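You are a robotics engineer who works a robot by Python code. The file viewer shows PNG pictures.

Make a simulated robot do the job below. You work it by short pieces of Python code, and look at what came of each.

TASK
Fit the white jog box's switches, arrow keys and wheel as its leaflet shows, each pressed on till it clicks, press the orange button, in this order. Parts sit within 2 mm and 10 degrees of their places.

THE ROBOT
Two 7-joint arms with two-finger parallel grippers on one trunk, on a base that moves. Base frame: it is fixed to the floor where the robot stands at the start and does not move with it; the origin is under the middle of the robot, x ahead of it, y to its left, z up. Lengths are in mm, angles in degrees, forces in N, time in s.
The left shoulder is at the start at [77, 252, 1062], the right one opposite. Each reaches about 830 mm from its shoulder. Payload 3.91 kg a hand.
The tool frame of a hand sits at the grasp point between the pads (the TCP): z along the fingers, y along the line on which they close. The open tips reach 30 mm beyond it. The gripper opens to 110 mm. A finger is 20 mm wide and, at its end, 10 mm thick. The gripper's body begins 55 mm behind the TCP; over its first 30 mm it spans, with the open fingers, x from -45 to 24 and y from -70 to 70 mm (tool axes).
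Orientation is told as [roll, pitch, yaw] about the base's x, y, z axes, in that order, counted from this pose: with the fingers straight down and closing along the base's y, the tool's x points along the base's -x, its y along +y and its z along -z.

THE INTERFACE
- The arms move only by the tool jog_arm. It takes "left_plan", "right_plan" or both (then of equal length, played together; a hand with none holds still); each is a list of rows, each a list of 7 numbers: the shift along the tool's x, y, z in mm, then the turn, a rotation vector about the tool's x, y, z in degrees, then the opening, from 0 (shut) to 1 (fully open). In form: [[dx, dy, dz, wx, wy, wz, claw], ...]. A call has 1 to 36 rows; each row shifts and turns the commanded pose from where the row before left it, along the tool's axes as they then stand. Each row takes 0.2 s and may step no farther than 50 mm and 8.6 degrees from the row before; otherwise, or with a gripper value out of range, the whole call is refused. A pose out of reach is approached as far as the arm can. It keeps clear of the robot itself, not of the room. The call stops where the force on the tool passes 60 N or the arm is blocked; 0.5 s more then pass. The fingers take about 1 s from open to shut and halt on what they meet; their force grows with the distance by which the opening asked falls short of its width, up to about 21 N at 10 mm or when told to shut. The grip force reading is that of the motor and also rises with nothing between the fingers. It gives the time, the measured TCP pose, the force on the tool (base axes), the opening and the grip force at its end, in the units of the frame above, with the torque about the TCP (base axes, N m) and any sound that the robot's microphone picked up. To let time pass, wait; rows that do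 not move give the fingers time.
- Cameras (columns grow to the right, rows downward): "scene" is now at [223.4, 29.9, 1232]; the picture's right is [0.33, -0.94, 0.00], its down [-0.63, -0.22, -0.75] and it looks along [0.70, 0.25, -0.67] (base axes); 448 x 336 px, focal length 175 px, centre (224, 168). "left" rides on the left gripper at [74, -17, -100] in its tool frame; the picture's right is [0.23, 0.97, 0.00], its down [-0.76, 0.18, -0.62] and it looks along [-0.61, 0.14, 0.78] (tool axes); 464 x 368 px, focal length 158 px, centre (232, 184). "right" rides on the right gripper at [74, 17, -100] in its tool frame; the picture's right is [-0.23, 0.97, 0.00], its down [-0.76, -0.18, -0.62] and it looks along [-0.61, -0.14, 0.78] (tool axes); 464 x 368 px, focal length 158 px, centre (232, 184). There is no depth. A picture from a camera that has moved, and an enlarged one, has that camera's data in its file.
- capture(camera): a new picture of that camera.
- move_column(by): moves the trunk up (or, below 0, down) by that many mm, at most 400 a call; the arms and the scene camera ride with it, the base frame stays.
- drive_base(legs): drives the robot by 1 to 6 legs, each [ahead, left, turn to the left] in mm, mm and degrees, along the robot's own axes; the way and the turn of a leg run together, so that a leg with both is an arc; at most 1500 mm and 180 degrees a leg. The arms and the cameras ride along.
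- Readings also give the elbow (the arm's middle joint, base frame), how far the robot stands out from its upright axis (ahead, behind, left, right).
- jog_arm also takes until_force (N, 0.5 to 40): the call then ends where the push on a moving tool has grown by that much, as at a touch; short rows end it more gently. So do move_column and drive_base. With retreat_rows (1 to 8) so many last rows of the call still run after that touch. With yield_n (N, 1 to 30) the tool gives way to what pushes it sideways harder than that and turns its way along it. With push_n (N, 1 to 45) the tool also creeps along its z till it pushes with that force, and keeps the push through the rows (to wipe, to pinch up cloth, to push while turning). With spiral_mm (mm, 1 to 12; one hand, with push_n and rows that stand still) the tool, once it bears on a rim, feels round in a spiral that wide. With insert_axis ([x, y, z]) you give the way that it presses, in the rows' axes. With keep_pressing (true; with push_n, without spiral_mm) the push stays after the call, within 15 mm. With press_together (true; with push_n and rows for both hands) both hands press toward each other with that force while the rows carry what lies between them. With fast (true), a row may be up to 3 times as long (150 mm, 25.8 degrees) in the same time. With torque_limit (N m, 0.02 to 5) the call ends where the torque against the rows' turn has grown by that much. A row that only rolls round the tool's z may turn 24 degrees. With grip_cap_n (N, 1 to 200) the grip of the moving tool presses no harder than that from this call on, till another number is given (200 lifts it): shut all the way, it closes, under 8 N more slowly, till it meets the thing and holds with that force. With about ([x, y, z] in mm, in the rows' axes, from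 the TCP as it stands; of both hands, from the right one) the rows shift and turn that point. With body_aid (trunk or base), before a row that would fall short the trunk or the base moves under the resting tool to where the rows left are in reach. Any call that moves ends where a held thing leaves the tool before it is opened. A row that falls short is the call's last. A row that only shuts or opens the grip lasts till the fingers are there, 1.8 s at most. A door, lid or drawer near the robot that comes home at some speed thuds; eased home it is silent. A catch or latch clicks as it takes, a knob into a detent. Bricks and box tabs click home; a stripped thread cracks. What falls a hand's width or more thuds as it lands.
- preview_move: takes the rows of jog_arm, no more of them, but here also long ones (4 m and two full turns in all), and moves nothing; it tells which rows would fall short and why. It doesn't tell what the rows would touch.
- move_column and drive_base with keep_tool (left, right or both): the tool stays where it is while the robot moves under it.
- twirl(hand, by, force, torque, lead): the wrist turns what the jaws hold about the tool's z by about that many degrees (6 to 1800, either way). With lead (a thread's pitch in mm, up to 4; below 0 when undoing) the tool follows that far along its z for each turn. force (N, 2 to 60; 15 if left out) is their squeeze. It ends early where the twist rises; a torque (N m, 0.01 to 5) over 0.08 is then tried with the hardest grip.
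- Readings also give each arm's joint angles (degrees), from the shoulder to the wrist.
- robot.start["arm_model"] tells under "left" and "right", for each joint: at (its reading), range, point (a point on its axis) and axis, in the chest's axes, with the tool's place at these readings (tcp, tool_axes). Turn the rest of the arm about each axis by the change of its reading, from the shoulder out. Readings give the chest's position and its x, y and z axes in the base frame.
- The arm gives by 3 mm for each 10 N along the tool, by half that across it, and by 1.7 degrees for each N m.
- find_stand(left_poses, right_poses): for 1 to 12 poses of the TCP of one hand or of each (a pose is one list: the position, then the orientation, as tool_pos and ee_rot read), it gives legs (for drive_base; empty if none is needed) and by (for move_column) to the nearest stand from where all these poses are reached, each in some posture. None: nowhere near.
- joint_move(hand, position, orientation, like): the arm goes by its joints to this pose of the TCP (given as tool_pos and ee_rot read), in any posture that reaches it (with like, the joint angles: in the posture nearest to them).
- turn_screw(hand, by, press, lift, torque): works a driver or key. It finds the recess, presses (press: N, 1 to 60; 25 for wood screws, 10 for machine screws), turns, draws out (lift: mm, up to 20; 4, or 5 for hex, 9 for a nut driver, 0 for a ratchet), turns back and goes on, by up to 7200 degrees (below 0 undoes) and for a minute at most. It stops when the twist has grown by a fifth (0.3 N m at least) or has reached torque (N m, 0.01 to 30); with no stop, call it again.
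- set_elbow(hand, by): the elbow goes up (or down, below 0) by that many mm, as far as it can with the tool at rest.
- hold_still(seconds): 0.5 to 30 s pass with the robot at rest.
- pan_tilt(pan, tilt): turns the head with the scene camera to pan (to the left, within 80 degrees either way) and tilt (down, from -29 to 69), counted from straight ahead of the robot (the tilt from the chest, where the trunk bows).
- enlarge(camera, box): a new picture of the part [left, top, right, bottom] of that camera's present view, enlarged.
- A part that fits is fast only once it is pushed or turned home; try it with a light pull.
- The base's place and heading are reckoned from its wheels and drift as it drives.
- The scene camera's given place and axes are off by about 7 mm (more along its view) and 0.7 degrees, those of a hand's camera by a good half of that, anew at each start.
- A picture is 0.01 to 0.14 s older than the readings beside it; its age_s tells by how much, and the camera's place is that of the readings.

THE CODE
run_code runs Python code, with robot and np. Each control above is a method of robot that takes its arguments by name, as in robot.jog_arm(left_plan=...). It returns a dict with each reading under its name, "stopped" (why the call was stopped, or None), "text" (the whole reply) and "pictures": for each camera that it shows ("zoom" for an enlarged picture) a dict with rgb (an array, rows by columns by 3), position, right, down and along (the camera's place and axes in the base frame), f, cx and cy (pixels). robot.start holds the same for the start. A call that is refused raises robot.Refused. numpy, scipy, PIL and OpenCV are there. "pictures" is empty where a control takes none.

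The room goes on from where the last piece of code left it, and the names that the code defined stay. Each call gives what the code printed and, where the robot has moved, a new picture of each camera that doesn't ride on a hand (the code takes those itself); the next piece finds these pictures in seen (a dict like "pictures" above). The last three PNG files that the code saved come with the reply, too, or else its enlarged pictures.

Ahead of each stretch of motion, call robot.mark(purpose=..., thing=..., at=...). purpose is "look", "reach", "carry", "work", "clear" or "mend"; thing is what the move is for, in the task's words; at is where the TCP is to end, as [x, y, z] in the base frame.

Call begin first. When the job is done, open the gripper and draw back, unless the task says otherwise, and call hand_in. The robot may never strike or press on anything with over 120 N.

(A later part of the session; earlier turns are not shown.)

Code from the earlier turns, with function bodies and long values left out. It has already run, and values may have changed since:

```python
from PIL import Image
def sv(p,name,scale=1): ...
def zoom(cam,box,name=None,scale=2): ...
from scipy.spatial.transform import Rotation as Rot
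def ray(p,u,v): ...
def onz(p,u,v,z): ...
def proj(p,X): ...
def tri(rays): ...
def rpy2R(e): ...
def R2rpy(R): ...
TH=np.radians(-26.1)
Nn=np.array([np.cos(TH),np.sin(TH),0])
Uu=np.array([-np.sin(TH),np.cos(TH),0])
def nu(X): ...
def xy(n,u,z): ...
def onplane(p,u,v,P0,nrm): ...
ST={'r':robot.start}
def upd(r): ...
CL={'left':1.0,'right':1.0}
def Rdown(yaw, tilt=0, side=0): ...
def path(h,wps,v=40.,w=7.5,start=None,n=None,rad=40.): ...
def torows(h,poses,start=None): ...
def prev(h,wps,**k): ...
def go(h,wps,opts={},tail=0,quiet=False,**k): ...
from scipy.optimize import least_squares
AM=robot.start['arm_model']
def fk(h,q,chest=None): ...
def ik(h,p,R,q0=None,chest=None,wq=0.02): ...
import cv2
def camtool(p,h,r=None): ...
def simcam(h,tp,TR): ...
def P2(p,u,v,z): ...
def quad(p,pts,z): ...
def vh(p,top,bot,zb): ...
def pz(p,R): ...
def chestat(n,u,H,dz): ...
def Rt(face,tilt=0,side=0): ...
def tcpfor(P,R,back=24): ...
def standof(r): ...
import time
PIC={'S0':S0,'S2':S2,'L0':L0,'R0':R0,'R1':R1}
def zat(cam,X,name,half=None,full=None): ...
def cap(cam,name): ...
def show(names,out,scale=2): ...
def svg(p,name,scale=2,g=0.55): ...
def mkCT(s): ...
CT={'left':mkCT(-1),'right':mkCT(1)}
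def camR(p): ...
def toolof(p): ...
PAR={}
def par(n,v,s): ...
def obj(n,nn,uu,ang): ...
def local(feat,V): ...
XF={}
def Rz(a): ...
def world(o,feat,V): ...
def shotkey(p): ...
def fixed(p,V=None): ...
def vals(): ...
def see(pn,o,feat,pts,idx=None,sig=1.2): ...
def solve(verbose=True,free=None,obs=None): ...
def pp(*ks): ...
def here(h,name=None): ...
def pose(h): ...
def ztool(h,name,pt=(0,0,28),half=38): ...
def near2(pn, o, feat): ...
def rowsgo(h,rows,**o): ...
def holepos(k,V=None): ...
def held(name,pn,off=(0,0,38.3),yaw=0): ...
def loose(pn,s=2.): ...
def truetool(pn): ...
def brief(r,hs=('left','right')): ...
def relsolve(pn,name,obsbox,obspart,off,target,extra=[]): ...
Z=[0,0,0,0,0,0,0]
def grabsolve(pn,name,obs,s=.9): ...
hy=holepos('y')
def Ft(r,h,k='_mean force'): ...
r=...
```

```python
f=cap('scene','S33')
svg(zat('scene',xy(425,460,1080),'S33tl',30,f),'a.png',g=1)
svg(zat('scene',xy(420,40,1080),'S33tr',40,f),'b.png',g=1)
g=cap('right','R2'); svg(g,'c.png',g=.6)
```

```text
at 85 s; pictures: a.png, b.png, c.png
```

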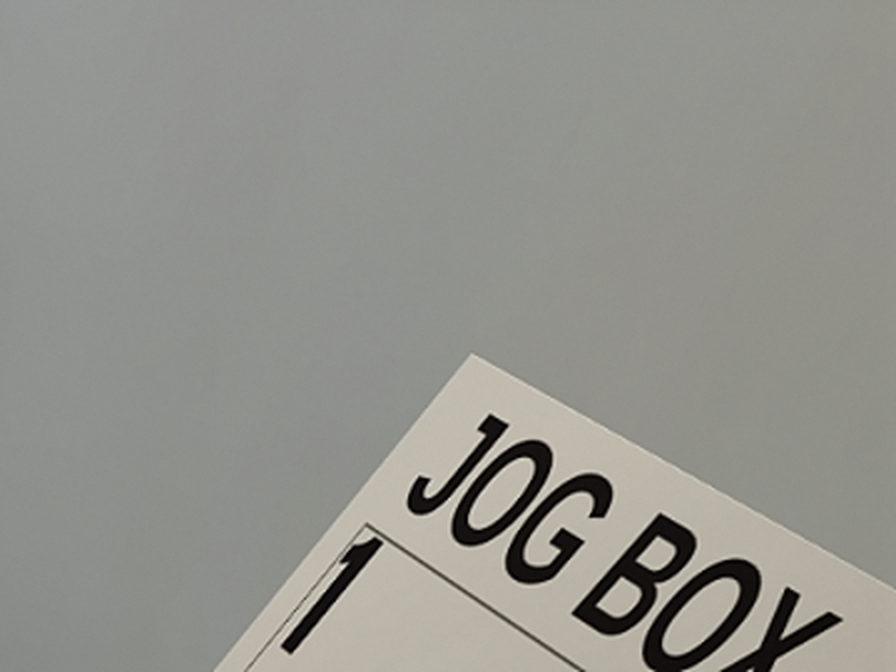

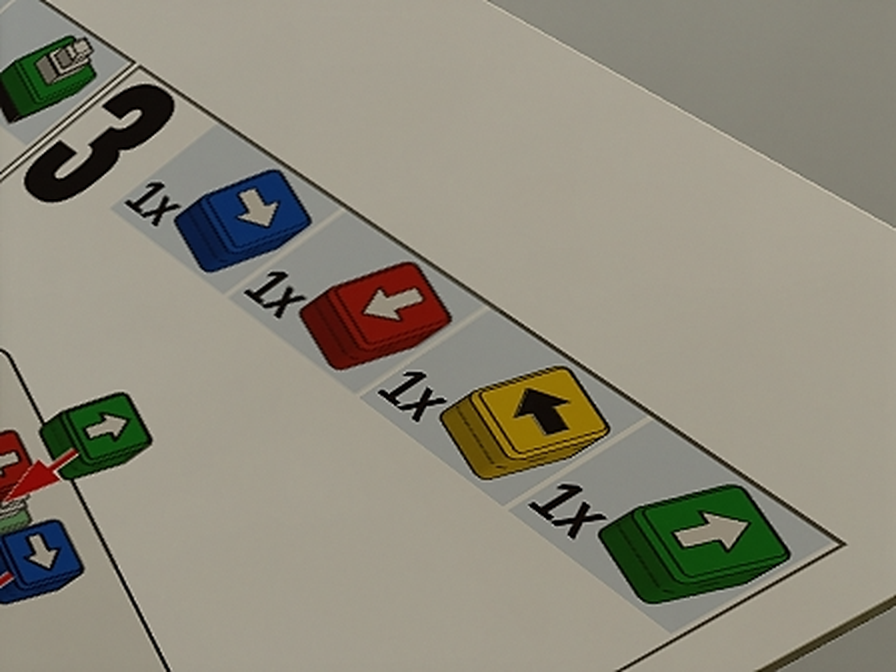

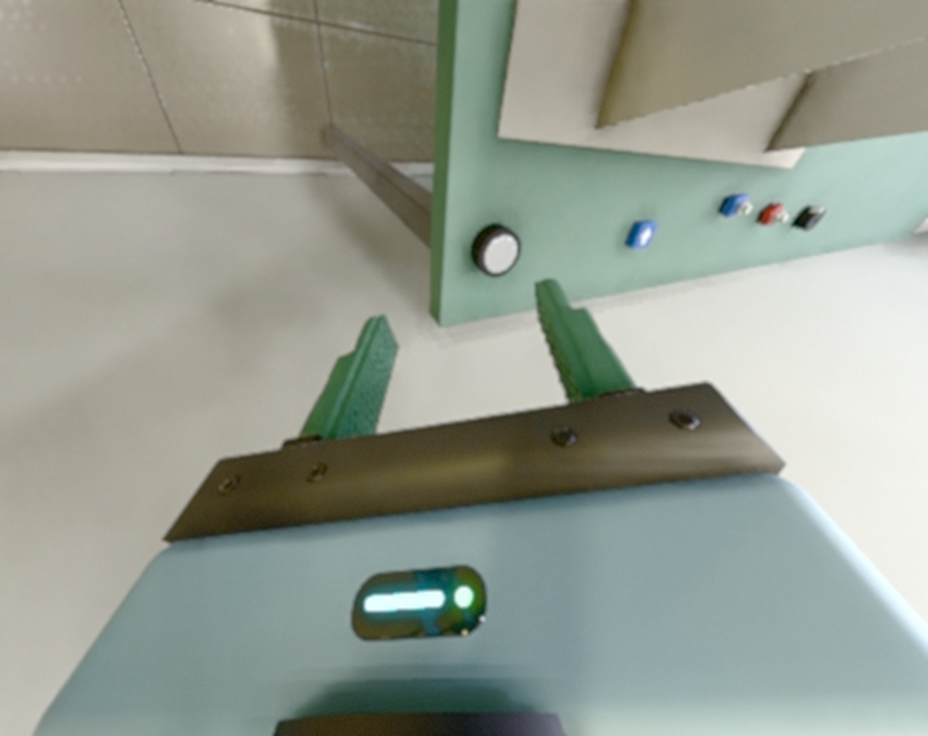

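```python
def zbox(cam,box,name):
    p=robot.enlarge(camera=cam,box=[float(b) for b in box])['pictures']['zoom']; p['cam']=cam; PIC[name]=p; return p
svg(zbox('scene',[248,100,448,250],'S33b'),'a.png',g=1)
svg(zbox('right',[172,105,292,200],'R2f'),'b.png',g=.6)
svg(zbox('right',[280,0,464,146],'R2g'),'c.png',g=.6)
```

```text
at 85 s; pictures: a.png, b.png, c.png
```

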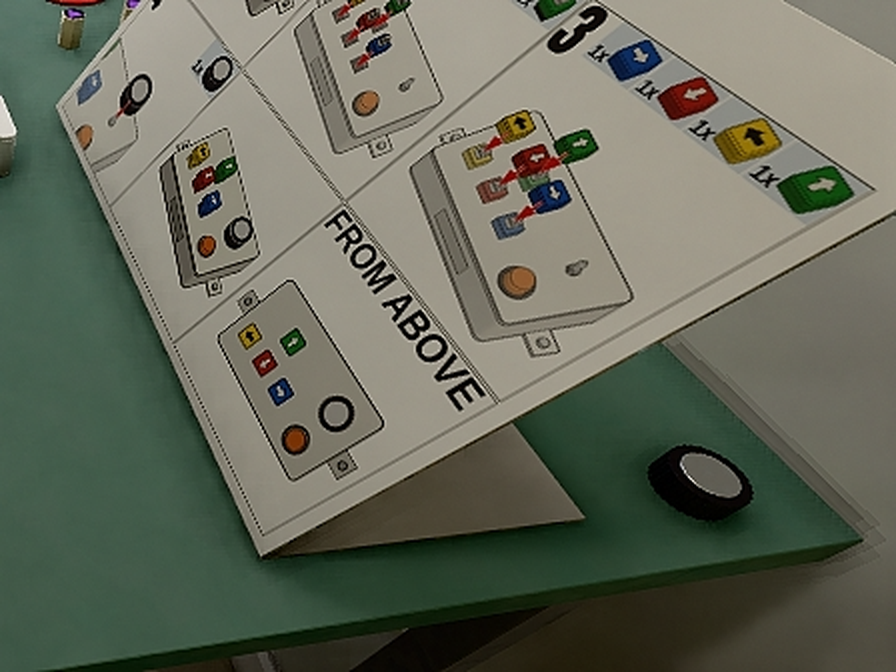

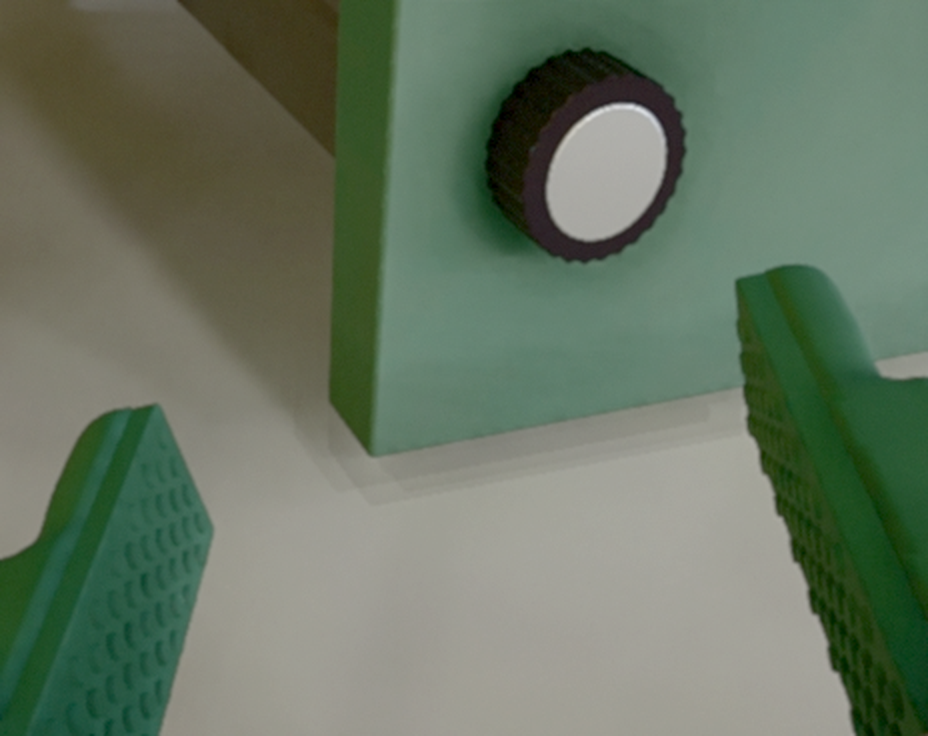

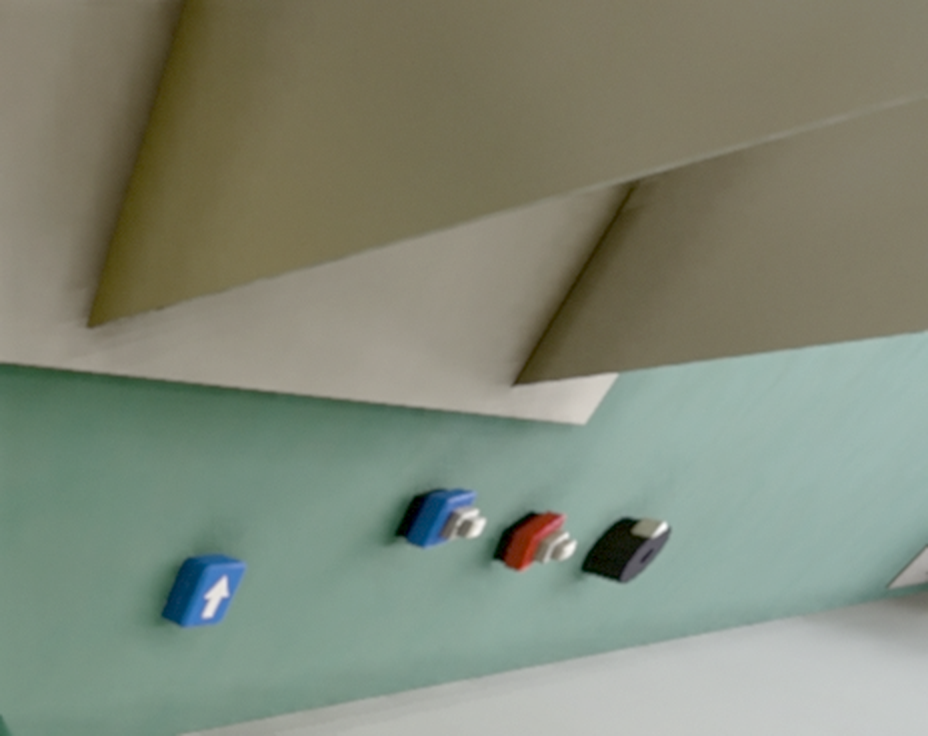

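```python
XF['pt']=lambda V: np.zeros((1,3))
def fpt(n,nn,uu,z,sz=20): X=xy(nn,uu,z); par(n,[X[0],X[1],0,z],[30,30,.01,sz])
fpt('tcorner',592,3,819.5,.7);fpt('flapr',450,40,821,1.);fpt('wheelcap',524,45,838)
for k in ('R2','R1'): par(shotkey(PIC[k]),[0]*6,[.9]*3+[.08]*3)
see('S33b','tcorner','pt',[(862,540)]);see('R2f','tcorner','pt',[(374,456)])
see('S33b','flapr','pt',[(584,519)]);see('R2','flapr','pt',[(499,135)],sig=.7)
see('S33b','wheelcap','pt',[(711,474.5)]);see('R2f','wheelcap','pt',[(606,172)])
see('R2f','tool:R2:67.6','pad',[(735,280),(158,403),(214,530)],idx=[0,2,3])
see('Z5','bsw','collar',[(355,291),(424,271),(299,402)],sig=2);see('Z5','bsw','collarb',[(303,278),(249,385)],sig=2)
see('Z5','rsw','collar',[(726,415),(799,366),(695,498)],sig=2);see('Z5','rsw','collarb',[(675,405),(643,482),(749,354)],sig=2)
see('Z4','bkey','arrow',[(521,298),(437,389),(530,378),(427,470),(465,465)],sig=2)
solve(12); pp('cam_right','cam_scene','bsw','rsw','bkey','wheelcap')
for k in('bsw','rsw','bkey','wheelcap','tcorner','flapr'): v=PAR[k][0]; print(k,nu([v[0],v[1],v[-1]]),v[2]-np.degrees(TH))
F=lambda n: fixed(PIC[n])
BL=onz(F('S33b'),57/2,106/2,821); BR=onz(F('S33b'),261/2,556/2,821); e=(BL-BR)/np.linalg.norm(BL-BR); print(nu(BL),nu(BR))
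TL=onplane(F('S33tl'),471/2,353/2,BL,e); print('TL',nu(TL),np.linalg.norm(TL-BL))
print('edge R',[nu(onplane(F('S33b'),u/2,v/2,BR,e)) for u,v in[(896,204),(700,318)]],nu(onplane(F('S0'),279,111,BR,e)))
g1=onz(F('R2g'),88/2,327/2,821.5);g2=onz(F('R2g'),512/2,385/2,821.5);print('gus',nu(g1),nu(g2),'flap l',nu(onz(F('R2g'),584/2,424/2,821.5)))
print(nu(onplane(F('R2g'),927/2,331/2,g2,e)),nu(onplane(F('R2g'),927/2,98/2,g1,e)))
# wrist
q=[137.3,48.4,-93.2,120.7,-77.4,91.9,-64.9]; P=fk('left',q)[2]; q2=list(q);q2[5]+=1
ax=Rot.from_matrix(fk('left',q2)[1]@fk('left',q)[1].T).as_rotvec();ax/=np.linalg.norm(ax)
p=F('S5w')
for uv in[(537,160),(510,176)]:
    X,er=tri([ray(p,uv[0]/2,uv[1]/2),(P[5],ax)]); print('along J6 axis',(X-P[5])@ax,er)
X,_=tri([ray(p,537/2,160/2),(P[5],ax)]); print('radius',[np.linalg.norm(onplane(p,u/2,v/2,X,ax)-X) for u,v in[(378,170),(735,120),(540,312)]])
fa=(P[3]-P[5]);fa/=np.linalg.norm(fa); q3=list(q);q3[4]+=1; a5=Rot.from_matrix(fk('left',q3)[1]@fk('left',q)[1].T).as_rotvec();a5/=np.linalg.norm(a5)
print('forearm r',[ (tri([ray(F('S5'),*uv),(P[5],a5)])[1][0]*2, round((tri([ray(F('S5'),*uv),(P[5],a5)])[0]-P[5])@a5)) for uv in[(245,107),(265,9),(218,85),(228,19),(195,73)]])
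```

```text
res px: [('S33b', 'pt', 0.8), ('R2f', 'pt', 0.3), ('S33b', 'pt', 0.6), ('R2', 'pt', 0.4), ('S33b', 'pt', 0.1), ('R2f', 'pt', 0.0), ('R2f', 'pad', 0.4), ('Z5', 'collar', 0.7), ('Z5', 'collarb', 0.8), ('Z5', 'collar', 1.4), ('Z5', 'collarb', 1.1), ('Z4', 'arrow', 0.6)]
cam_right [ 1.27  2.02 -0.54 -0.07 -0.01 -0.11] +- [1.1  1.14 1.12 0.29 0.24 0.2 ]
cam_scene [ -2.32 -10.51   1.48  -0.33  -0.09  -0.74] +- [1.01 0.97 0.81 0.11 0.11 0.12]
bsw [811.34 296.34 -15.5 ] +- [3.18 3.92 1.98]
rsw [867.44 382.55   4.93] +- [4.09 5.34 2.07]
bkey [776.25 162.47 155.38] +- [2.57 2.47 1.55]
wheelcap [699.52  -0.07   0.   837.24] +- [1.61 0.87 0.01 1.79]
bsw [497.52 363.6  -15.5 ] 10.595497352134709
rsw [509.97 465.69   4.93] 31.02632503939951
bkey [524.89 227.93 155.38] 181.47735217909207
wheelcap [527.5   48.21 837.24] 26.1
tcorner [600.71   7.92 819.5 ] 26.1
flapr [452.38  40.01 821.45] 26.1
[270.97 467.87 821.  ] [262.73  44.39 821.  ]
TL [ 419.98  464.97 1083.55] 301.9021780801709
edge R [array([ 393.54,   41.84, 1059.07]), array([ 368.56,   42.33, 1004.66])] [ 410.12   41.52 1086.55]
gus [443.98 124.45 821.5 ] [447.71 375.8  821.5 ] flap l [459.76 459.12 821.5 ]
[417.95 376.38 926.47] [401.89 125.27 970.43]
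along J6 axis -33.15328146589374 [0.4, 0.4]
along J6 axis -46.20190908524832 [1.2, 1.2]
radius [np.float64(34.082284747552144), np.float64(33.6173239315174), np.float64(33.09155984605494)]
forearm r [(67.6, 101), (60.0, 107), (47.8, 169), (46.4, 168), (39.6, 230)]
at 85 s; pictures: none, as the robot has not moved
```

```python
p=F('R2')
print('skirting foot',[nu(onz(p,u/2,v/2,0)).round(0) for u,v in[(0,150),(200,154),(420,161)]],'top z=80',[nu(onz(p,u/2,v/2,80)).round(0) for u,v in[(0,169),(200,171),(420,176)]])
def jac(h,q,ch):
    p0,R0_,_=fk(h,q,ch); J=np.zeros((6,7))
    for i in range(7):
        d=np.array(q,float);d[i]+=.05;p1,R1_,_=fk(h,d,ch); J[:3,i]=(p1-p0)/.05; J[3:,i]=Rot.from_matrix(R1_@R0_.T).as_rotvec(degrees=True)/.05*4
    return p0,R0_,J
def follow(h,poses,q,ch=None,chs=None):
    q=np.array(q,float); rg=np.array(AM[h]['range']); out=[]
    for k,(p,R,_) in enumerate(poses):
        c=chs[k] if chs else ch
        for it in range(4):
            p0,R0_,J=jac(h,q,c); e=np.r_[p-p0,Rot.from_matrix(R@R0_.T).as_rotvec(degrees=True)*4]
            if np.linalg.norm(e)<.3: break
            dq=J.T@np.linalg.solve(J@J.T+1e-2*np.eye(6),e); lim=((q+dq)<rg[:,0])|((q+dq)>rg[:,1])
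            if lim.any(): J[:,lim]=0; dq=J.T@np.linalg.solve(J@J.T+1e-2*np.eye(6),e)
            q=np.clip(q+np.clip(dq,-15,15),rg[:,0],rg[:,1])
        out.append((q.copy(),np.linalg.norm(fk(h,q,c)[0]-p)))
    return out
# test on the right hand's first move
st=(np.array([333.4,-149,1033.4]),rpy2R([0,0,0])); o=follow('right',path('right',[(xy(513,-48,960),Rdown(-10,10,25),1)],start=st),AM['right']['at']); print(o[-1][0].round(0),'real 119 25 -73 77 -92 78 -121')
LB0=np.array([263,44,821.]);LE=np.array([8.3,423.5,0]);LH=np.array([150,-3,264.])
def dleaf(X):
    A=np.array([LE,LH]).T; s=np.clip(np.linalg.lstsq(A,X-LB0,rcond=None)[0],0,1); return np.linalg.norm(X-LB0-A@s)-3
WALL=650
def clear(h,q,ch):
    tp,R,P=fk(h,q,ch); q3=np.array(q,float);q3[4]+=1; a5=Rot.from_matrix(fk(h,q3,ch)[1]@R.T).as_rotvec();a5/=np.linalg.norm(a5)
    if a5@(P[3]-P[5])<0:a5=-a5
    S=[('wrist',P[5],47)]+[('cuff',P[5]+a5*t,r_) for t,r_ in((80,58),(110,64),(160,50),(220,45))]+[('elbow',P[3],62)]+[('upper',P[1]+(P[3]-P[1])*t,55) for t in(0,.25,.5,.75)]
    S+=[('rail',tp+R@np.array([x,y,z]),6) for x in(-22,22) for y in(-54,54) for z in(-60,-95)]+[('cam',tp+R@np.array([80,17 if h=='right' else -17,-105]),24),('tip',tp+R@np.array([0,0,38.]),16)]
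    L=min((dleaf(nu(X))-r_,n) for n,X,r_ in S); W=min((WALL-nu(X)[0]-r_,n) for n,X,r_ in S)
    return L,W,nu(P[3])
def swivel_ik(h,p,R,ch,q0,elev=0):
    rg=np.array(AM[h]['range'])
    def f(q):
        a,B,P=fk(h,q,ch); d=P[5]-P[1]; d/=np.linalg.norm(d); hz=np.cross(d,[0,0,1.])*(1 if h=='right' else -1); hz/=np.linalg.norm(hz); up=np.cross(hz,d)*(1 if h=='right' else -1)
        e=P[3]-P[1]; return np.r_[a-p,Rot.from_matrix(B@R.T).as_rotvec(degrees=True)*3,np.degrees(np.arctan2(e@up,e@hz))-elev]
    s=least_squares(f,np.clip(q0,rg[:,0]+.1,rg[:,1]-.1),bounds=(rg[:,0],rg[:,1])); return s.x,np.linalg.norm(s.fun[:6])
T={'rsw':(xy(510,466,866),121),'bsw':(xy(497,364,866),100.6),'bkey':(xy(525,228,853),91.5),'wheel':(xy(527,48,853),60),'hr':(xy(128,522,899),90),'hb':(xy(128,480,899),90)}
for st in [(130,-290,130,185),(160,-280,130,185),(130,-290,120,185),(190,-270,135,185)]:
    ch=chestat(*st); print(st,'shoulder',nu(fk('right',AM['right']['at'],ch)[2][1]).round(0),'leg',np.hypot(st[0]-56,st[1]-40))
    for k,(P,f) in T.items():
        s=''
        for el in(0,25):
            q,e=swivel_ik('right',P,Rt(f),ch,[100,60,-90,80,-100,60,-120],el); L,W,E=clear('right',q,ch); s+=' | el%d e%.0f leaf %.0f %s wall %.0f %s E%s'%(el,e,L[0],L[1],W[0],W[1],E.round(0))
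        print('  ',k,q.round(0),s)
```

```text
skirting foot [array([ 604., -559.,    0.]), array([ 597., -243.,    0.]), array([592., 291.,   0.])] top z=80 [array([ 620., -540.,   80.]), array([ 616., -243.,   80.]), array([615., 262.,  80.])]
[ 111.   22.  -59.   78. -103.   87. -122.] real 119 25 -73 77 -92 78 -121
(130, -290, 130, 185) shoulder [ 272.  -67. 1247.] leg 338.19520990102745
   rsw [  57.   89.  -62.   72.  -96.   50. -172.]  | el0 e61 leaf -3 wrist wall 68 elbow E[ 520.  150. 1192.] | el25 e58 leaf -1 cuff wall 78 elbow E[ 510.  166. 1224.]
   bsw [ 131.  103. -131.   82.  -87.   58. -171.]  | el0 e2 leaf 31 wrist wall 30 elbow E[ 558.   75. 1148.] | el25 e0 leaf 33 wrist wall 33 elbow E[ 555.  109. 1219.]
   bkey [ 124.  124. -128.  105. -102.   55. -157.]  | el0 e0 leaf 66 wrist wall 1 elbow E[ 587.  -59. 1136.] | el25 e0 leaf 66 wrist wall -12 elbow E[ 600.  -10. 1224.]
   wheel [ 114.  147. -135.  125. -118.   48. -124.]  | el0 e17 leaf 66 wrist wall -9 elbow E[ 597. -145. 1246.] | el25 e7 leaf 69 wrist wall -9 elbow E[ 597. -145. 1264.]
   hr [ 113.   42. -112.   36.  -71.   68. -148.]  | el0 e0 leaf 106 elbow wall 322 elbow E[ 266.  257. 1165.] | el25 e0 leaf 128 elbow wall 323 upper E[ 258.  262. 1194.]
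   hb [ 118.   50. -116.   59.  -76.   64. -134.]  | el0 e0 leaf 58 elbow wall 265 elbow E[ 323.  253. 1164.] | el25 e0 leaf 107 elbow wall 281 elbow E[ 307.  264. 1217.]
(160, -280, 130, 185) shoulder [ 302.  -57. 1247.] leg 336.47585351700945
   rsw [  68.   89.  -71.   74.  -95.   52. -172.]  | el0 e50 leaf 5 wrist wall 40 elbow E[ 548.  161. 1187.] | el25 e47 leaf 7 wrist wall 50 elbow E[ 538.  178. 1223.]
   bsw [ 128.  102. -128.   88.  -90.   57. -164.]  | el0 e0 leaf 33 wrist wall 0 elbow E[ 588.   83. 1145.] | el25 e0 leaf 33 wrist wall 4 elbow E[ 584.  120. 1224.]
   bkey [ 123.  124. -129.  110. -106.   55. -150.]  | el0 e0 leaf 66 wrist wall -29 elbow E[ 617.  -52. 1135.] | el25 e0 leaf 66 wrist wall -42 elbow E[ 630.    2. 1225.]
   wheel [ 115.  147. -138.  131. -124.   50. -116.]  | el0 e17 leaf 63 wrist wall -39 elbow E[ 627. -136. 1241.] | el25 e7 leaf 68 wrist wall -39 elbow E[ 627. -136. 1259.]
   hr [ 114.   39. -113.   38.  -71.   68. -144.]  | el0 e0 leaf 91 elbow wall 293 upper E[ 283.  266. 1165.] | el25 e0 leaf 116 elbow wall 293 upper E[ 274.  272. 1195.]
   hb [ 119.   48. -116.   59.  -76.   64. -131.]  | el0 e0 leaf 49 elbow wall 252 elbow E[ 336.  265. 1164.] | el25 e0 leaf 100 elbow wall 268 elbow E[ 320.  275. 1218.]
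(130, -290, 120, 185) shoulder [ 309.  -95. 1247.] leg 338.19520990102745
   rsw [ 113.   74. -116.   67.  -95.   51. -172.]  | el0 e59 leaf 1 wrist wall 56 elbow E[ 532.  145. 1184.] | el25 e57 leaf 2 wrist wall 65 elbow E[ 523.  159. 1215.]
   bsw [  91.   85.  -91.   79.  -86.   58. -168.]  | el0 e0 leaf 33 wrist wall 13 elbow E[ 575.   79. 1146.] | el25 e0 leaf 33 wrist wall 18 elbow E[ 570.  111. 1217.]
   bkey [ 125.  108. -129.  105. -102.   55. -150.]  | el0 e0 leaf 66 wrist wall -33 elbow E[ 621.  -50. 1136.] | el25 e0 leaf 66 wrist wall -40 elbow E[ 628.    0. 1224.]
   wheel [ 123.  139. -135.  129. -122.   58. -120.]  | el0 e5 leaf 70 wrist wall -21 elbow E[ 609. -216. 1163.] | el25 e0 leaf 71 wrist wall -42 elbow E[ 630. -182. 1221.]
   hr [ 110.   18. -120.   11.  -59.   70. -159.]  | el0 e13 leaf 135 upper wall 286 upper E[ 218.  216. 1166.] | el25 e13 leaf 135 upper wall 286 upper E[ 218.  216. 1166.]
   hb [ 115.   29. -115.   39.  -71.   68. -143.]  | el0 e0 leaf 85 elbow wall 286 upper E[ 289.  228. 1165.] | el25 e0 leaf 112 elbow wall 286 upper E[ 280.  234. 1197.]
(190, -270, 135, 185) shoulder [ 312.  -36. 1247.] leg 337.7217789838257
   rsw [ 128.   96. -131.   79.  -95.   53. -172.]  | el0 e42 leaf 11 wrist wall 18 elbow E[ 570.  171. 1194.] | el25 e39 leaf 12 wrist wall 32 elbow E[ 556.  191. 1226.]
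   bsw [ 124.  110. -125.   94.  -93.   56. -160.]  | el0 e0 leaf 33 wrist wall -17 elbow E[ 605.   89. 1145.] | el25 e0 leaf 33 wrist wall -14 elbow E[ 602.  130. 1227.]
   bkey [ 123.  131. -129.  115. -109.   55. -147.]  | el0 e0 leaf 66 wrist wall -38 elbow E[ 626.  -49. 1134.] | el25 e0 leaf 66 wrist wall -55 elbow E[ 643.    9. 1226.]
   wheel [ 110.  147. -143.  133. -130.   45. -106.]  | el0 e23 leaf 60 wrist wall -54 elbow E[ 642.  -87. 1265.] | el25 e12 leaf 66 wrist wall -52 elbow E[ 640.  -86. 1282.]
   hr [ 116.   48. -114.   49.  -74.   66. -137.]  | el0 e0 leaf 65 elbow wall 273 elbow E[ 315.  288. 1164.] | el25 e0 leaf 103 elbow wall 283 upper E[ 302.  296. 1207.]
   hb [ 120.   54. -118.   66.  -78.   63. -125.]  | el0 e0 leaf 36 elbow wall 233 elbow E[ 355.  285. 1164.] | el25 e0 leaf 96 elbow wall 252 elbow E[ 336.  297. 1224.]
at 85 s; pictures: none, as the robot has not moved
```

```python
WALL=612
def swv(h,P):
    d=P[5]-P[1]; d/=np.linalg.norm(d); s=(1 if h=='right' else -1); hz=np.cross(d,[0,0,1.])*s; hz/=np.linalg.norm(hz); up=np.cross(hz,d)*s; e=P[3]-P[1]; return np.degrees(np.arctan2(e@up,e@hz))
for h,q in [('right',AM['right']['at']),('right',[119.4,25.1,-73,77.4,-92.2,78.3,-121.1]),('left',AM['left']['at']),('left',[137.3,48.4,-93.2,120.7,-77.4,91.9,-64.9]),('left',[128.7,48.5,-99.5,119,-88.4,84,-66.3]),('left',[131.5,56,-97.7,48.1,-85.9,93.3,-123.8]),('left',[124,89.6,-91.9,104.9,-90,89.9,-55.1]),('left',[127.6,56.3,-88.5,38.3,-92.6,95.8,-133.6])]:
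    print(h,round(swv(h,fk(h,q)[2]),1),end='; ')
print()
T={'rsw':(xy(510,466,866),31),'bsw':(xy(497,364,866),100.6),'bsw11':(xy(497,364,866),10.6),'bkey':(xy(525,228,853),91.5),'bkey1':(xy(525,228,853),1.5),'wheel':(xy(527,48,853),20),'hr':(xy(128,522,899),90),'hb':(xy(128,480,899),90)}
HS={'rsw':(115,122,130),'bsw':(100,110,120,135),'bsw11':(100,),'bkey':(70,80,90),'bkey1':(80,),'wheel':(35,50),'hr':(130,140),'hb':(120,130)}
t0=time.time()
for cn,cu,dz in [(125,-290,110)]:
    for k,(P,f) in T.items():
        for H in HS[k]:
            ch=chestat(cn,cu,H,dz); s=''
            for el in(-20,10):
                q,e=swivel_ik('right',P,Rt(f),ch,[110,60,-90,60,-90,70,-120],el); L,W,E=clear('right',q,ch); s+=' | e%.0f leaf %.0f %s wall %.0f %s E%s'%(e,L[0],L[1],W[0],W[1],E.round(0))
            print(k,H,q.round(0),s)
print(time.time()-t0)
```

```text
right -18.0; right -14.3; left -8.4; left 4.0; left 6.1; left 2.0; left 0.1; left -4.7; 
rsw 115 [ 108.   62.  -90.   42.  -85.   76. -117.]  | e0 leaf -16 upper wall 34 cuff E[ 494.  159. 1082.] | e0 leaf 8 upper wall 31 cuff E[ 501.  166. 1126.]
rsw 122 [  98.   75.  -80.   50.  -86.   76. -116.]  | e0 leaf -20 upper wall 32 cuff E[ 500.  158. 1075.] | e0 leaf 9 upper wall 28 cuff E[ 508.  166. 1130.]
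rsw 130 [  31.   84.  -12.   54.  -87.   75. -117.]  | e0 leaf -33 upper wall 34 cuff E[ 492.  158. 1071.] | e0 leaf 6 upper wall 30 cuff E[ 502.  167. 1131.]
bsw 100 [ 114.   57.  -98.   69.  -89.   75. -168.]  | e0 leaf 33 wrist wall -21 elbow E[ 571.   65. 1059.] | e0 leaf 33 wrist wall -32 elbow E[ 582.   79. 1137.]
bsw 110 [ 107.   75.  -91.   79.  -91.   74. -166.]  | e0 leaf 30 upper wall -27 elbow E[ 577.   66. 1050.] | e0 leaf 33 wrist wall -41 elbow E[ 591.   83. 1141.]
bsw 120 [ 162.   94. -147.   86.  -91.   72. -167.]  | e14 leaf 35 upper wall -46 elbow E[ 596.   56. 1118.] | e1 leaf 33 wrist wall -36 elbow E[ 586.   82. 1149.]
bsw 135 [ 129.  117. -113.   89.  -94.   73. -172.]  | e11 leaf -3 upper wall 7 elbow E[ 543.   57. 1065.] | e3 leaf 23 upper wall -4 elbow E[ 554.   74. 1145.]
bsw11 100 [114.  57. -98.  69. -89.  75. -78.]  | e0 leaf 26 cam wall -21 elbow E[ 571.   64. 1059.] | e0 leaf 26 cam wall -32 elbow E[ 582.   79. 1137.]
bkey 70 [ 116.   27. -103.   69.  -90.   73. -159.]  | e0 leaf 66 wrist wall -49 elbow E[ 599.  -71. 1052.] | e0 leaf 66 wrist wall -61 elbow E[ 611.  -55. 1130.]
bkey 80 [ 115.   45. -102.   83.  -93.   73. -152.]  | e0 leaf 66 wrist wall -77 elbow E[ 627.  -63. 1041.] | e0 leaf 66 wrist wall -92 elbow E[ 642.  -42. 1135.]
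bkey 90 [ 113.   62. -100.   94.  -96.   72. -149.]  | e0 leaf 66 wrist wall -90 elbow E[ 640.  -58. 1033.] | e0 leaf 66 wrist wall -108 elbow E[ 658.  -33. 1138.]
bkey1 80 [ 115.   45. -102.   83.  -93.   73.  -62.]  | e0 leaf 60 cam wall -77 elbow E[ 627.  -63. 1041.] | e0 leaf 60 cam wall -92 elbow E[ 642.  -42. 1135.]
wheel 35 [ 117.    1. -106.   73.  -91.   73.  -92.]  | e0 leaf 65 cam wall -27 elbow E[ 577. -257. 1049.] | e0 leaf 65 cam wall -41 elbow E[ 591. -240. 1132.]
wheel 50 [ 118.   23. -106.   93.  -95.   72.  -79.]  | e0 leaf 65 cam wall -84 elbow E[ 634. -241. 1033.] | e0 leaf 65 cam wall -103 elbow E[ 653. -217. 1138.]
hr 130 [ 117.   49.  -98.   47.  -84.   79. -142.]  | e0 leaf 53 elbow wall 263 elbow E[ 287.  257. 1095.] | e0 leaf 76 elbow wall 261 elbow E[ 289.  265. 1146.]
hr 140 [ 116.   69.  -97.   61.  -86.   78. -138.]  | e0 leaf 34 elbow wall 248 elbow E[ 302.  267. 1082.] | e0 leaf 65 elbow wall 244 elbow E[ 306.  278. 1152.]
hb 120 [ 118.   36. -100.   49.  -84.   79. -137.]  | e0 leaf 33 elbow wall 242 elbow E[ 308.  229. 1093.] | e0 leaf 58 elbow wall 240 elbow E[ 310.  238. 1147.]
hb 130 [ 119.   57. -100.   66.  -86.   77. -131.]  | e0 leaf 7 elbow wall 220 elbow E[ 330.  247. 1078.] | e0 leaf 43 elbow wall 216 elbow E[ 334.  260. 1154.]
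2.499291181564331
at 85 s; pictures: none, as the robot has not moved
```

```python
def centerfor(sn,su,H):
    h=np.radians(H); return sn-79.4*np.cos(h)-252*np.sin(h), su-79.4*np.sin(h)+252*np.cos(h)
def score(P,R,sn,su,H,dz,els=(-15,10)):
    cn,cu=centerfor(sn,su,H); ch=chestat(cn,cu,H,dz); m=[]
    for el in els:
        q,e=swivel_ik('right',P,R,ch,[115,40,-95,55,-90,75,-120],el); L,W,E=clear('right',q,ch); m+=[L[0],W[0]]
        if e>1.5 or q[3]<22: return None
    return min(m)
for k,P,f,H,dz,SU in [('rsw',xy(510,466,866),31,125,185,(-20,-50,-80,-110)),('rsw',xy(510,466,866),31,125,60,(-20,-50,-80,-110)),('bsw',xy(497,364,866),100.6,105,60,(-130,-160,-190,-220)),('bsw',xy(497,364,866),100.6,105,185,(-100,-130,-160,-190)),('bkey',xy(525,228,853),91.5,75,60,(-200,-240,-280,-320)),('wheel',xy(527,48,853),20,40,60,(-250,-300,-350,-400))]:
    print(k,dz,SU)
    for sn in ((200,240,280,320,360) if k!='wheel' else (50,100,150,200,250)):
        print('  ',sn,[ (lambda s: None if s is None else round(s))(score(P,Rt(f),sn,su,H,dz)) for su in SU])
```

```text
rsw 185 (-20, -50, -80, -110)
   200 [-19, -17, None, None]
   240 [6, -6, -12, None]
   280 [14, 14, 3, None]
   320 [-22, 2, 25, 3]
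   360 [-54, -31, -3, 27]
rsw 60 (-20, -50, -80, -110)
   200 [None, -39, -63, None]
   240 [None, -38, -56, -61]
   280 [None, -51, -38, -50]
   320 [None, -28, -39, -39]
   360 [None, -54, -30, -14]
bsw 60 (-130, -160, -190, -220)
   200 [None, None, None, None]
   240 [None, None, None, None]
   280 [None, None, None, None]
   320 [-34, None, None, None]
   360 [-65, -45, -20, None]
bsw 185 (-100, -130, -160, -190)
   200 [None, None, None, None]
   240 [None, None, None, None]
   280 [None, None, None, None]
   320 [-33, None, None, None]
   360 [-64, -45, -21, None]
bkey 60 (-200, -240, -280, -320)
   200 [None, None, None, None]
   240 [None, None, None, None]
   280 [-36, -17, None, None]
   320 [-71, -53, -29, None]
   360 [-104, -86, -62, -30]
wheel 60 (-250, -300, -350, -400)
   50 [38, 38, 38, None]
   100 [38, 38, 38, 38]
   150 [26, 27, 31, 38]
   200 [8, 9, 13, 20]
   250 [-34, -30, -19, 1]
at 85 s; pictures: none, as the robot has not moved
```

```python
_dl=dleaf
def dseg2(p,a,b): t=np.clip((p-a)@(b-a)/((b-a)@(b-a)),0,1); return np.linalg.norm(p-a-t*(b-a))
def dleaf(X):
    d=_dl(X); p=X[[0,2]]; A,B,C=np.array([268,821.]),np.array([448,821.]),np.array([389,1032.])
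    inside=(p[1]>=821) and ((C-B)[0]*(p-B)[1]-(C-B)[1]*(p-B)[0]>=0) and ((A-C)[0]*(p-C)[1]-(A-C)[1]*(p-C)[0]>=0)
    dd=0 if inside else min(dseg2(p,B,C),dseg2(p,A,C),dseg2(p,A,B))
    return min(d,np.hypot(dd,X[1]-125)-2,np.hypot(dd,X[1]-376)-2)
def score(P,R,sn,su,H,dz,els=(-15,10)):
    cn,cu=centerfor(sn,su,H); ch=chestat(cn,cu,H,dz); m=[]
    for el in els:
        q,e=swivel_ik('right',P,R,ch,[115,40,-95,55,-90,75,10],el); L,W,E=clear('right',q,ch); m+=[L[0],W[0]]
        if e>1.5 or q[3]<22: return None
    return min(m)
for k,P,f,H,dz,SU,SN in [('rsw',xy(510,466,866),-59,125,185,(-20,-50,-80,-110),(200,240,280,320,360)),('bsw',xy(497,364,866),-79.4,105,185,(-70,-100,-130,-160,-190),(200,240,280,320)),('bsw',xy(497,364,866),-79.4,105,60,(-70,-100,-130,-160,-190),(200,240,280,320)),('bkey',xy(525,228,853),-88.5,85,185,(-80,-140,-200,-240,-280),(120,160,200,240,280))]:
    print(k,dz,SU)
    for sn in SN:
        print('  ',sn,[[ (lambda s: None if s is None else round(s))(score(P,Rt(f),sn,su,H,dz,els)) for su in SU] for els in((-15,10),(40,60))])
```

```text
rsw 185 (-20, -50, -80, -110)
   200 [[-19, -17, None, None], [None, -3, None, None]]
   240 [[6, -6, -12, None], [None, None, -4, None]]
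   280 [[14, 14, 3, None], [None, None, 15, None]]
   320 [[-22, 2, 25, 3], [None, None, None, 11]]
   360 [[-54, -31, -3, 27], [None, None, None, 25]]
bsw 185 (-70, -100, -130, -160, -190)
   200 [[0, -11, -21, -16, None], [None, None, None, -11, None]]
   240 [[7, 8, 8, -9, None], [None, None, None, None, None]]
   280 [[-16, 0, 12, 12, -2], [None, None, None, None, 5]]
   320 [[-50, -33, -14, 11, 12], [None, None, None, None, 12]]
bsw 60 (-70, -100, -130, -160, -190)
   200 [[-31, -31, -27, -26, -63], [None, None, None, None, None]]
   240 [[-7, -6, -12, -15, -17], [None, None, None, None, None]]
   280 [[-31, -17, -1, 8, -1], [None, None, None, None, None]]
   320 [[-65, -51, -34, -14, 12], [None, None, None, None, None]]
bkey 185 (-80, -140, -200, -240, -280)
   120 [[12, 5, -18, None, None], [None, None, 1, None, None]]
   160 [[26, 26, 20, -4, None], [None, None, None, 5, None]]
   200 [[13, 17, 25, 26, 0], [None, None, None, 25, 5]]
   240 [[-14, -3, 11, 19, 26], [None, None, None, None, 25]]
   280 [[-53, -41, -18, 4, 16], [None, None, None, None, 23]]
at 85 s; pictures: none, as the robot has not moved
```

```python
p=zbox('scene',[60,0,260,150],'Sarm'); pf=fixed(p)
q=ST['r']['left_joint angles']; tp,R,P=fk('left',q); q3=np.array(q,float);q3[4]+=1; a5=Rot.from_matrix(fk('left',q3)[1]@R.T).as_rotvec();a5/=np.linalg.norm(a5)
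if a5@(P[3]-P[5])<0:a5=-a5
im=cv2.resize(p['rgb'].astype(np.uint8),None,fx=2,fy=2,interpolation=cv2.INTER_CUBIC); im=((im/255.)**.6*255).astype(np.uint8); raw=im.copy()
for X,r_ in [(P[5],47),(P[5]+a5*110,64),(P[5]+a5*220,45),(P[3],62)]:
    d=X-pf['position'];D=np.linalg.norm(d);d/=D;e1=np.cross(d,[0,0,1.]);e1/=np.linalg.norm(e1);e2=np.cross(d,e1)
    pts=np.array([X+r_*(np.cos(t)*e1+np.sin(t)*e2)/np.sqrt(1-(r_/D)**2) for t in np.linspace(0,6.3,40)])
    cv2.polylines(im,[(proj(pf,pts)*2).astype(np.int32)],True,(255,0,0),1); cv2.circle(im,tuple((proj(pf,X)*2).astype(int)),3,(255,255,0),-1)
Image.fromarray(im).save('a.png')
print(P[3],ST['r']['left_elbow'],np.linalg.norm(P[3]-P[1]),np.linalg.norm(P[3]-P[5]),np.linalg.norm(np.cross(P[3]-P[5],a5)),ST['r']['stands out'])
```

```text
[ 287.01  510.9  1081.63] [285.8, 508.9, 1082.1] 334.1099899941557 308.66180574384015 30.047873375958055 [675.0, 311.0, 683.0, 444.0]
at 85 s; pictures: a.png
```

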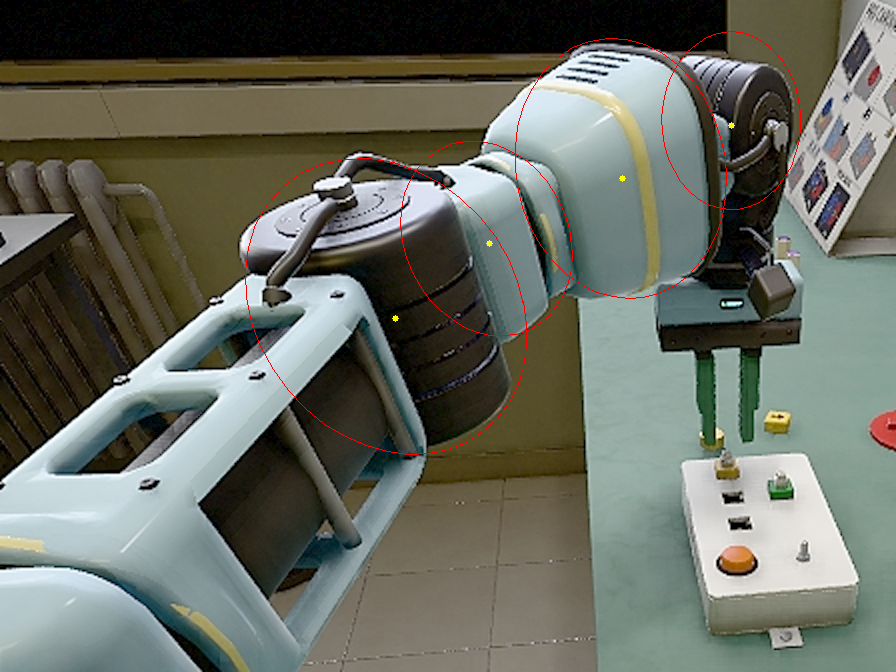

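```python
STAND={'id':0}
def Gof(sid,V):
    if not sid: return np.eye(3),np.zeros(3)
    g=V['d_G%d'%sid]; c=PIV[sid]; Rg=Rz(g[2]); return Rg,c-Rg@c+np.array([g[0],g[1],g[3]])
PIV={}
def nominal(p,V=None):
    Rg,t=Gof(p.get('stand',0),V or vals()); return Rg@np.array(p['position'],float)+t,Rg@camR(p)
def toolof(p):
    c,A=CT[p['cam']]; o,B=nominal(p); R=B@A.T; return o-R@c,R
def fixed(p,V=None):
    V=V or vals(); d=V['cam_'+p['cam']]+V.get(shotkey(p),0); o,R=nominal(p,V); B=R@Rot.from_rotvec(d[3:],degrees=True).as_matrix()
    return dict(position=o+R@d[:3],right=B[:,0],down=B[:,1],along=B[:,2],f=p['f'],cx=p['cx'],cy=p['cy'])
def truetool(pn,V=None):
    p=PIC[pn]; V=V or vals(); d=V.get(shotkey(p),np.zeros(6)); o,R=nominal(p,V)
    B=R@Rot.from_rotvec(d[3:],degrees=True).as_matrix(); c,A=CT[p['cam']]; T=B@A.T
    return o+R@d[:3]-T@c,T
_world=world
def world(o,feat,V):
    if o.startswith('tool:'):
        _,pn,w=o.split(':'); tp,R=truetool(pn,V); a,b,z=V['pad']; y=float(w)/2+b
        return tp+np.array([[a,y,z],[-a,y,z],[a,-y,z],[-a,-y,z]])@R.T
    return _world(o,feat,V)
def tag(p,cam,name=None):
    p['cam']=cam;p['stand']=STAND['id']
    if name: PIC[name]=p
    return p
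def cap(cam,name=None): return tag(robot.capture(camera=cam)['pictures'][cam],cam,name)
def here(h,name=None): return toolof(cap(h,name))
def zbox(cam,box,name): return tag(robot.enlarge(camera=cam,box=[float(b) for b in box])['pictures']['zoom'],cam,name)
def zat(cam,X,name,half=None,full=None):
    f=full if full is not None else cap(cam)
    H,W=f['rgb'].shape[:2]; u,v=proj(fixed(f),X); hw=half or W/12; hh=hw*H/W
    u=min(max(u,hw),W-hw); v=min(max(v,hh),H-hh)
    return zbox(cam,[u-hw,v-hh,u+hw,v+hh],name)
def chestnow():
    Rg,t=Gof(STAND['id'],vals()); return Rg@np.array(ST['r']['chest position'])+t,Rg@np.array(ST['r']['chest axes']).T
def basenow():
    Rg,t=Gof(STAND['id'],vals()); x,y,hd=ST['r']['robot x, y, heading']; X=Rg@np.array([x,y,0])+t; v=nu(X)
    return v[0],v[1],hd+np.degrees(np.arctan2(Rg[1,0],Rg[0,0]))-np.degrees(TH)
def rep(X): Rg,t=Gof(STAND['id'],vals()); return [float(a) for a in Rg.T@(np.array(X,float)-t)]
def legto(frm,to):
    th=np.radians(to[2]-frm[2]); h=np.radians(frm[2]); d=np.array(to[:2])-np.array(frm[:2]); d=np.array([[np.cos(h),np.sin(h)],[-np.sin(h),np.cos(h)]])@d
    Vm=np.eye(2) if abs(th)<1e-4 else np.array([[np.sin(th),-(1-np.cos(th))],[1-np.cos(th),np.sin(th)]])/th
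    a=np.linalg.solve(Vm,d); return [float(a[0]),float(a[1]),float(np.degrees(th))]
def drive(stands,**o):
    cur=basenow(); legs=[]
    for s in stands: legs.append(legto(cur,s)); cur=s
    Rg,t=Gof(STAND['id'],vals()); r=upd(robot.drive_base(legs=legs,**o)); STAND['id']+=1; i=STAND['id']
    x,y,_=r['robot x, y, heading']; PIV[i]=np.array([x,y,0.]); g=Rg@PIV[i]+t-PIV[i]
    par('d_G%d'%i,[g[0],g[1],np.degrees(np.arctan2(Rg[1,0],Rg[0,0])),g[2]],[15,15,2,1.])
    print('legs',np.round(legs,0).tolist(),'->',np.round(basenow(),1),r['stopped'],r.get('heard')); return r
def both(wl,wr,**k):
    a=path('left',wl,**k);b=path('right',wr,**k);n=max(len(a),len(b))
    A=torows('left',path('left',wl,n=n,**k));B=torows('right',path('right',wr,n=n,**k))
    return A,B
tp,R=pose('left')
A,B=both([(tp+[0,0,45]-Uu*15,None,.3),(np.array([340,250,1040.]),Rdown(30),.4)],[(np.array([600,-120,1010.]),Rdown(-60),.25)],v=42)
print(robot.preview_move(left_plan=A,right_plan=B)['text'],len(A))
print(legto(basenow(),(150,-282,122.5)),basenow())
```

```text
every row is in reach 14
[53.90375021178086, -282.06300547562176, 96.3] (np.float64(-103.63578788462547), np.float64(-260.56376085237355), np.float64(26.200000000000003))
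at 85 s; pictures: scene
```

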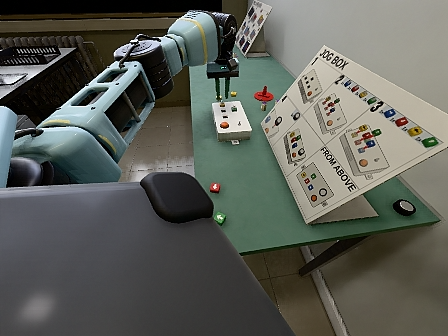

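```python
robot.mark(purpose='clear',thing='yellow switch',at=[340,250,1225])
r=upd(robot.jog_arm(left_plan=A,right_plan=B)); CL.update(left=.4,right=.25); brief(r)
robot.mark(purpose='reach',thing='red switch',at=rep(xy(510,466,866)))
r=upd(robot.move_column(by=185)); brief(r); print(r['chest position'],r['chest axes'],r['stands out'],r['trunk travel left (down, up)'])
```

```text
t 89.1 stopped: None
left [337.1, 248.0, 1037.3] [-0.1, 0.0, 30.1] F [0.4, -0.2, 1.5] mean None T [0.02, -0.03, -0.02] w 43.0 0.1 J [145.1, 61.3, -78.9, 133.3, -59.9, 104.1, -73.0] E [248.8, 532.2, 1138.3]
right [599.2, -120.9, 1009.0] [-0.2, -0.2, -60.0] F [-0.3, 0.2, 0.3] mean None T [0.02, -0.04, 0.0] w 27.0 0.2 J [132.7, 20.0, -82.2, 71.2, -84.4, 103.9, -67.4] E [392.4, -336.8, 1122.3]
t 92.0 stopped: None
left [341.5, 248.6, 1222.5] [0.0, 0.0, 29.9] F [0.8, -0.7, -0.2] mean None T [-0.04, 0.0, 0.01] w 43.0 0.0 J [99.8, 52.8, -60.7, 121.1, -72.8, 115.2, -77.7] E [228.5, 499.9, 1274.1]
right [601.8, -120.2, 1192.1] [0.1, 0.0, -60.0] F [0.3, -0.1, 0.5] mean None T [0.0, 0.02, 0.0] w 27.0 0.0 J [108.8, 8.0, -84.2, 42.6, -88.4, 102.1, -84.8] E [338.1, -269.4, 1314.2]
[-9.2, -0.9, 1258.4] [[0.9886, -0.0001, -0.1508], [0.0001, 1.0, 0.0002], [0.1508, -0.0002, 0.9886]] [661.0, 280.0, 576.0, 340.0] [-510.0, 4.0]
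at 92 s; pictures: scene
```

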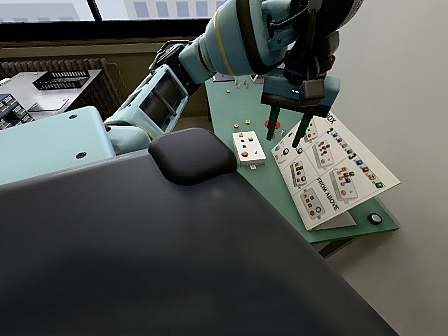

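```python
CA_UP=np.array(r['chest axes']).T; CP_UP=np.array([-6.1,-1.1,1258.4])
def chestat(n,u,H,dz=None):
    Z_=Rz(H+np.degrees(TH)); return xy(n,u,0)+Z_@CP_UP, Z_@CA_UP
def pathclear(h,poses,ch,q0,els=(-15,0,15),step=1):
    out=[]
    for el in els:
        q=np.array(q0,float); wl=(999,);ww=(999,);emax=0;j4=999;jr=[999,-999]
        for k,(p,R,_) in list(enumerate(poses))[::step]:
            q,e=swivel_ik(h,p,R,ch,q,el); L,W,E=clear(h,q,ch); wl=min(wl,(round(L[0]),L[1],k));ww=min(ww,(round(W[0]),W[1],k));emax=max(emax,e);j4=min(j4,q[3])
        print('  swivel',el,'leaf',wl,'wall',ww,'ik err',round(emax,1),'min j4',round(j4),'end',q.round(0),E.round(0))
for st in [(156,-272,137),(165,-268,135),(175,-265,138)]:
    ch=chestat(*st); print(st,nu(fk('right',AM['right']['at'],ch)[2][1]).round(0),np.hypot(st[0]-56,st[1]-40))
    poses=[(xy(n,u,z),Rt(-59),0) for n,u,z in[(510,466,866),(510,475,900),(510,490,980),(510,495,1060),(510,490,1160),(400,510,1175),(300,530,1130)]]
    pathclear('right',poses,ch,[110,80,-90,50,-90,70,-20])
for st in [(165,-268,152)]:
    ch=chestat(*st); print(st,nu(fk('right',AM['right']['at'],ch)[2][1]).round(0))
    poses=[(xy(n,u,z),Rt(-90),0) for n,u,z in[(250,530,1150),(128,522,1000),(128,522,885)]]
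    pathclear('right',poses,ch,[110,80,-90,50,-90,70,-20])
print(robot.find_stand(right_poses=[pz(xy(510,466,866),Rt(-59)),pz(xy(560,-100,1000),Rt(-59))])['text'])
```

```text
(156, -272, 137) [ 319.  -78. 1255.] 327.6339420756036
  swivel -15 leaf (28, 'rail', 2) wall (24, 'cuff', 3) ik err 4.4 min j4 48 end [-66. 112.  79.  49. -88.  95.  -4.] [ 416.  240. 1289.]
  swivel 0 leaf (28, 'rail', 2) wall (23, 'cuff', 2) ik err 0.2 min j4 47 end [-66. 113.  78.  47. -87.  95.  -5.] [ 409.  242. 1290.]
  swivel 15 leaf (28, 'rail', 2) wall (24, 'cuff', 2) ik err 0.0 min j4 47 end [-54. 115.  53.  47. -74.  89.  -6.] [ 405.  240. 1315.]
(165, -268, 135) [ 334.  -79. 1255.] 326.71853329739344
  swivel -15 leaf (28, 'rail', 2) wall (18, 'elbow', 3) ik err 0.0 min j4 45 end [  99.   63.  -74.   45. -101.  102.   -5.] [ 408.  246. 1265.]
  swivel 0 leaf (28, 'rail', 2) wall (14, 'elbow', 3) ik err 1.9 min j4 45 end [111.  63. -99.  45. -88.  96.  -4.] [ 412.  244. 1289.]
  swivel 15 leaf (28, 'rail', 2) wall (19, 'elbow', 2) ik err 9.5 min j4 44 end [ 122.   61. -123.   45.  -74.   90.   -5.] [ 409.  241. 1314.]
(175, -265, 138) [ 334.  -68. 1255.] 327.39273052406037
  swivel -15 leaf (28, 'rail', 2) wall (6, 'elbow', 3) ik err 0.0 min j4 52 end [  97.   69.  -72.   52. -101.  102.   -1.] [ 424.  254. 1260.]
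  swivel 0 leaf (28, 'rail', 2) wall (2, 'elbow', 3) ik err 3.8 min j4 52 end [-66. 111.  78.  52. -87.  95.  -1.] [ 429.  251. 1289.]
  swivel 15 leaf (28, 'rail', 2) wall (6, 'elbow', 2) ik err 4.4 min j4 52 end [-51. 114.  50.  52. -74.  89.  -2.] [ 425.  248. 1318.]
(165, -268, 152) [ 272.  -38. 1255.]
  swivel -15 leaf (62, 'elbow', 2) wall (151, 'elbow', 0) ik err 0.0 min j4 50 end [  45.   62.  -34.   50. -111.   81.   40.] [ 299.  272. 1135.]
  swivel 0 leaf (75, 'elbow', 2) wall (146, 'elbow', 0) ik err 0.0 min j4 50 end [ 55.  67. -56.  50. -98.  74.  41.] [ 301.  281. 1161.]
  swivel 15 leaf (95, 'elbow', 2) wall (170, 'elbow', 0) ik err 13.2 min j4 50 end [ 70.  69. -84.  50. -84.  68.  42.] [ 295.  288. 1188.]
legs: [[300.0, -150.0, 0.0], [0.0, 0.0, 90.0]]
by: -300.0
at 92 s; pictures: scene
```

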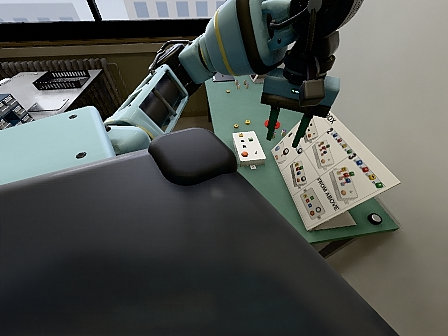

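```python
r=drive([(158,-275,137)])
brief(r)
r=upd(robot.pan_tilt(pan=-48,tilt=62))
f=cap('scene','S40'); sv(f,'a.png',2)
g=cap('right','R3'); sv(g,'b.png',2)
g=cap('left','L30'); sv(g,'c.png',2)
print(r['robot x, y, heading'],r['stands out'])
```

```text
legs [[28.0, -306.0, 111.0]] -> [ 167.5 -269.4  138.7] None None
t 97.2 stopped: None
left [-127.1, 88.6, 1223.8] [0.0, -0.1, 142.8] F [-0.3, 0.1, -0.3] mean None T [-0.02, 0.01, -0.03] w 43.0 0.1 J [99.9, 52.8, -60.6, 121.0, -72.6, 115.3, -77.7] E [-313.7, -112.9, 1273.4]
right [113.2, 470.0, 1192.1] [0.0, 0.1, 52.8] F [0.1, 0.6, 0.5] mean None T [0.01, -0.04, 0.02] w 27.0 0.1 J [108.8, 7.8, -84.2, 42.2, -88.4, 102.2, -84.9] E [353.6, 283.8, 1315.9]
  >> cut short: leg 1
[236.6, -126.8, 112.6] [660.0, 280.0, 576.0, 338.0]
at 99 s; pictures: scene, a.png, b.png, c.png
```

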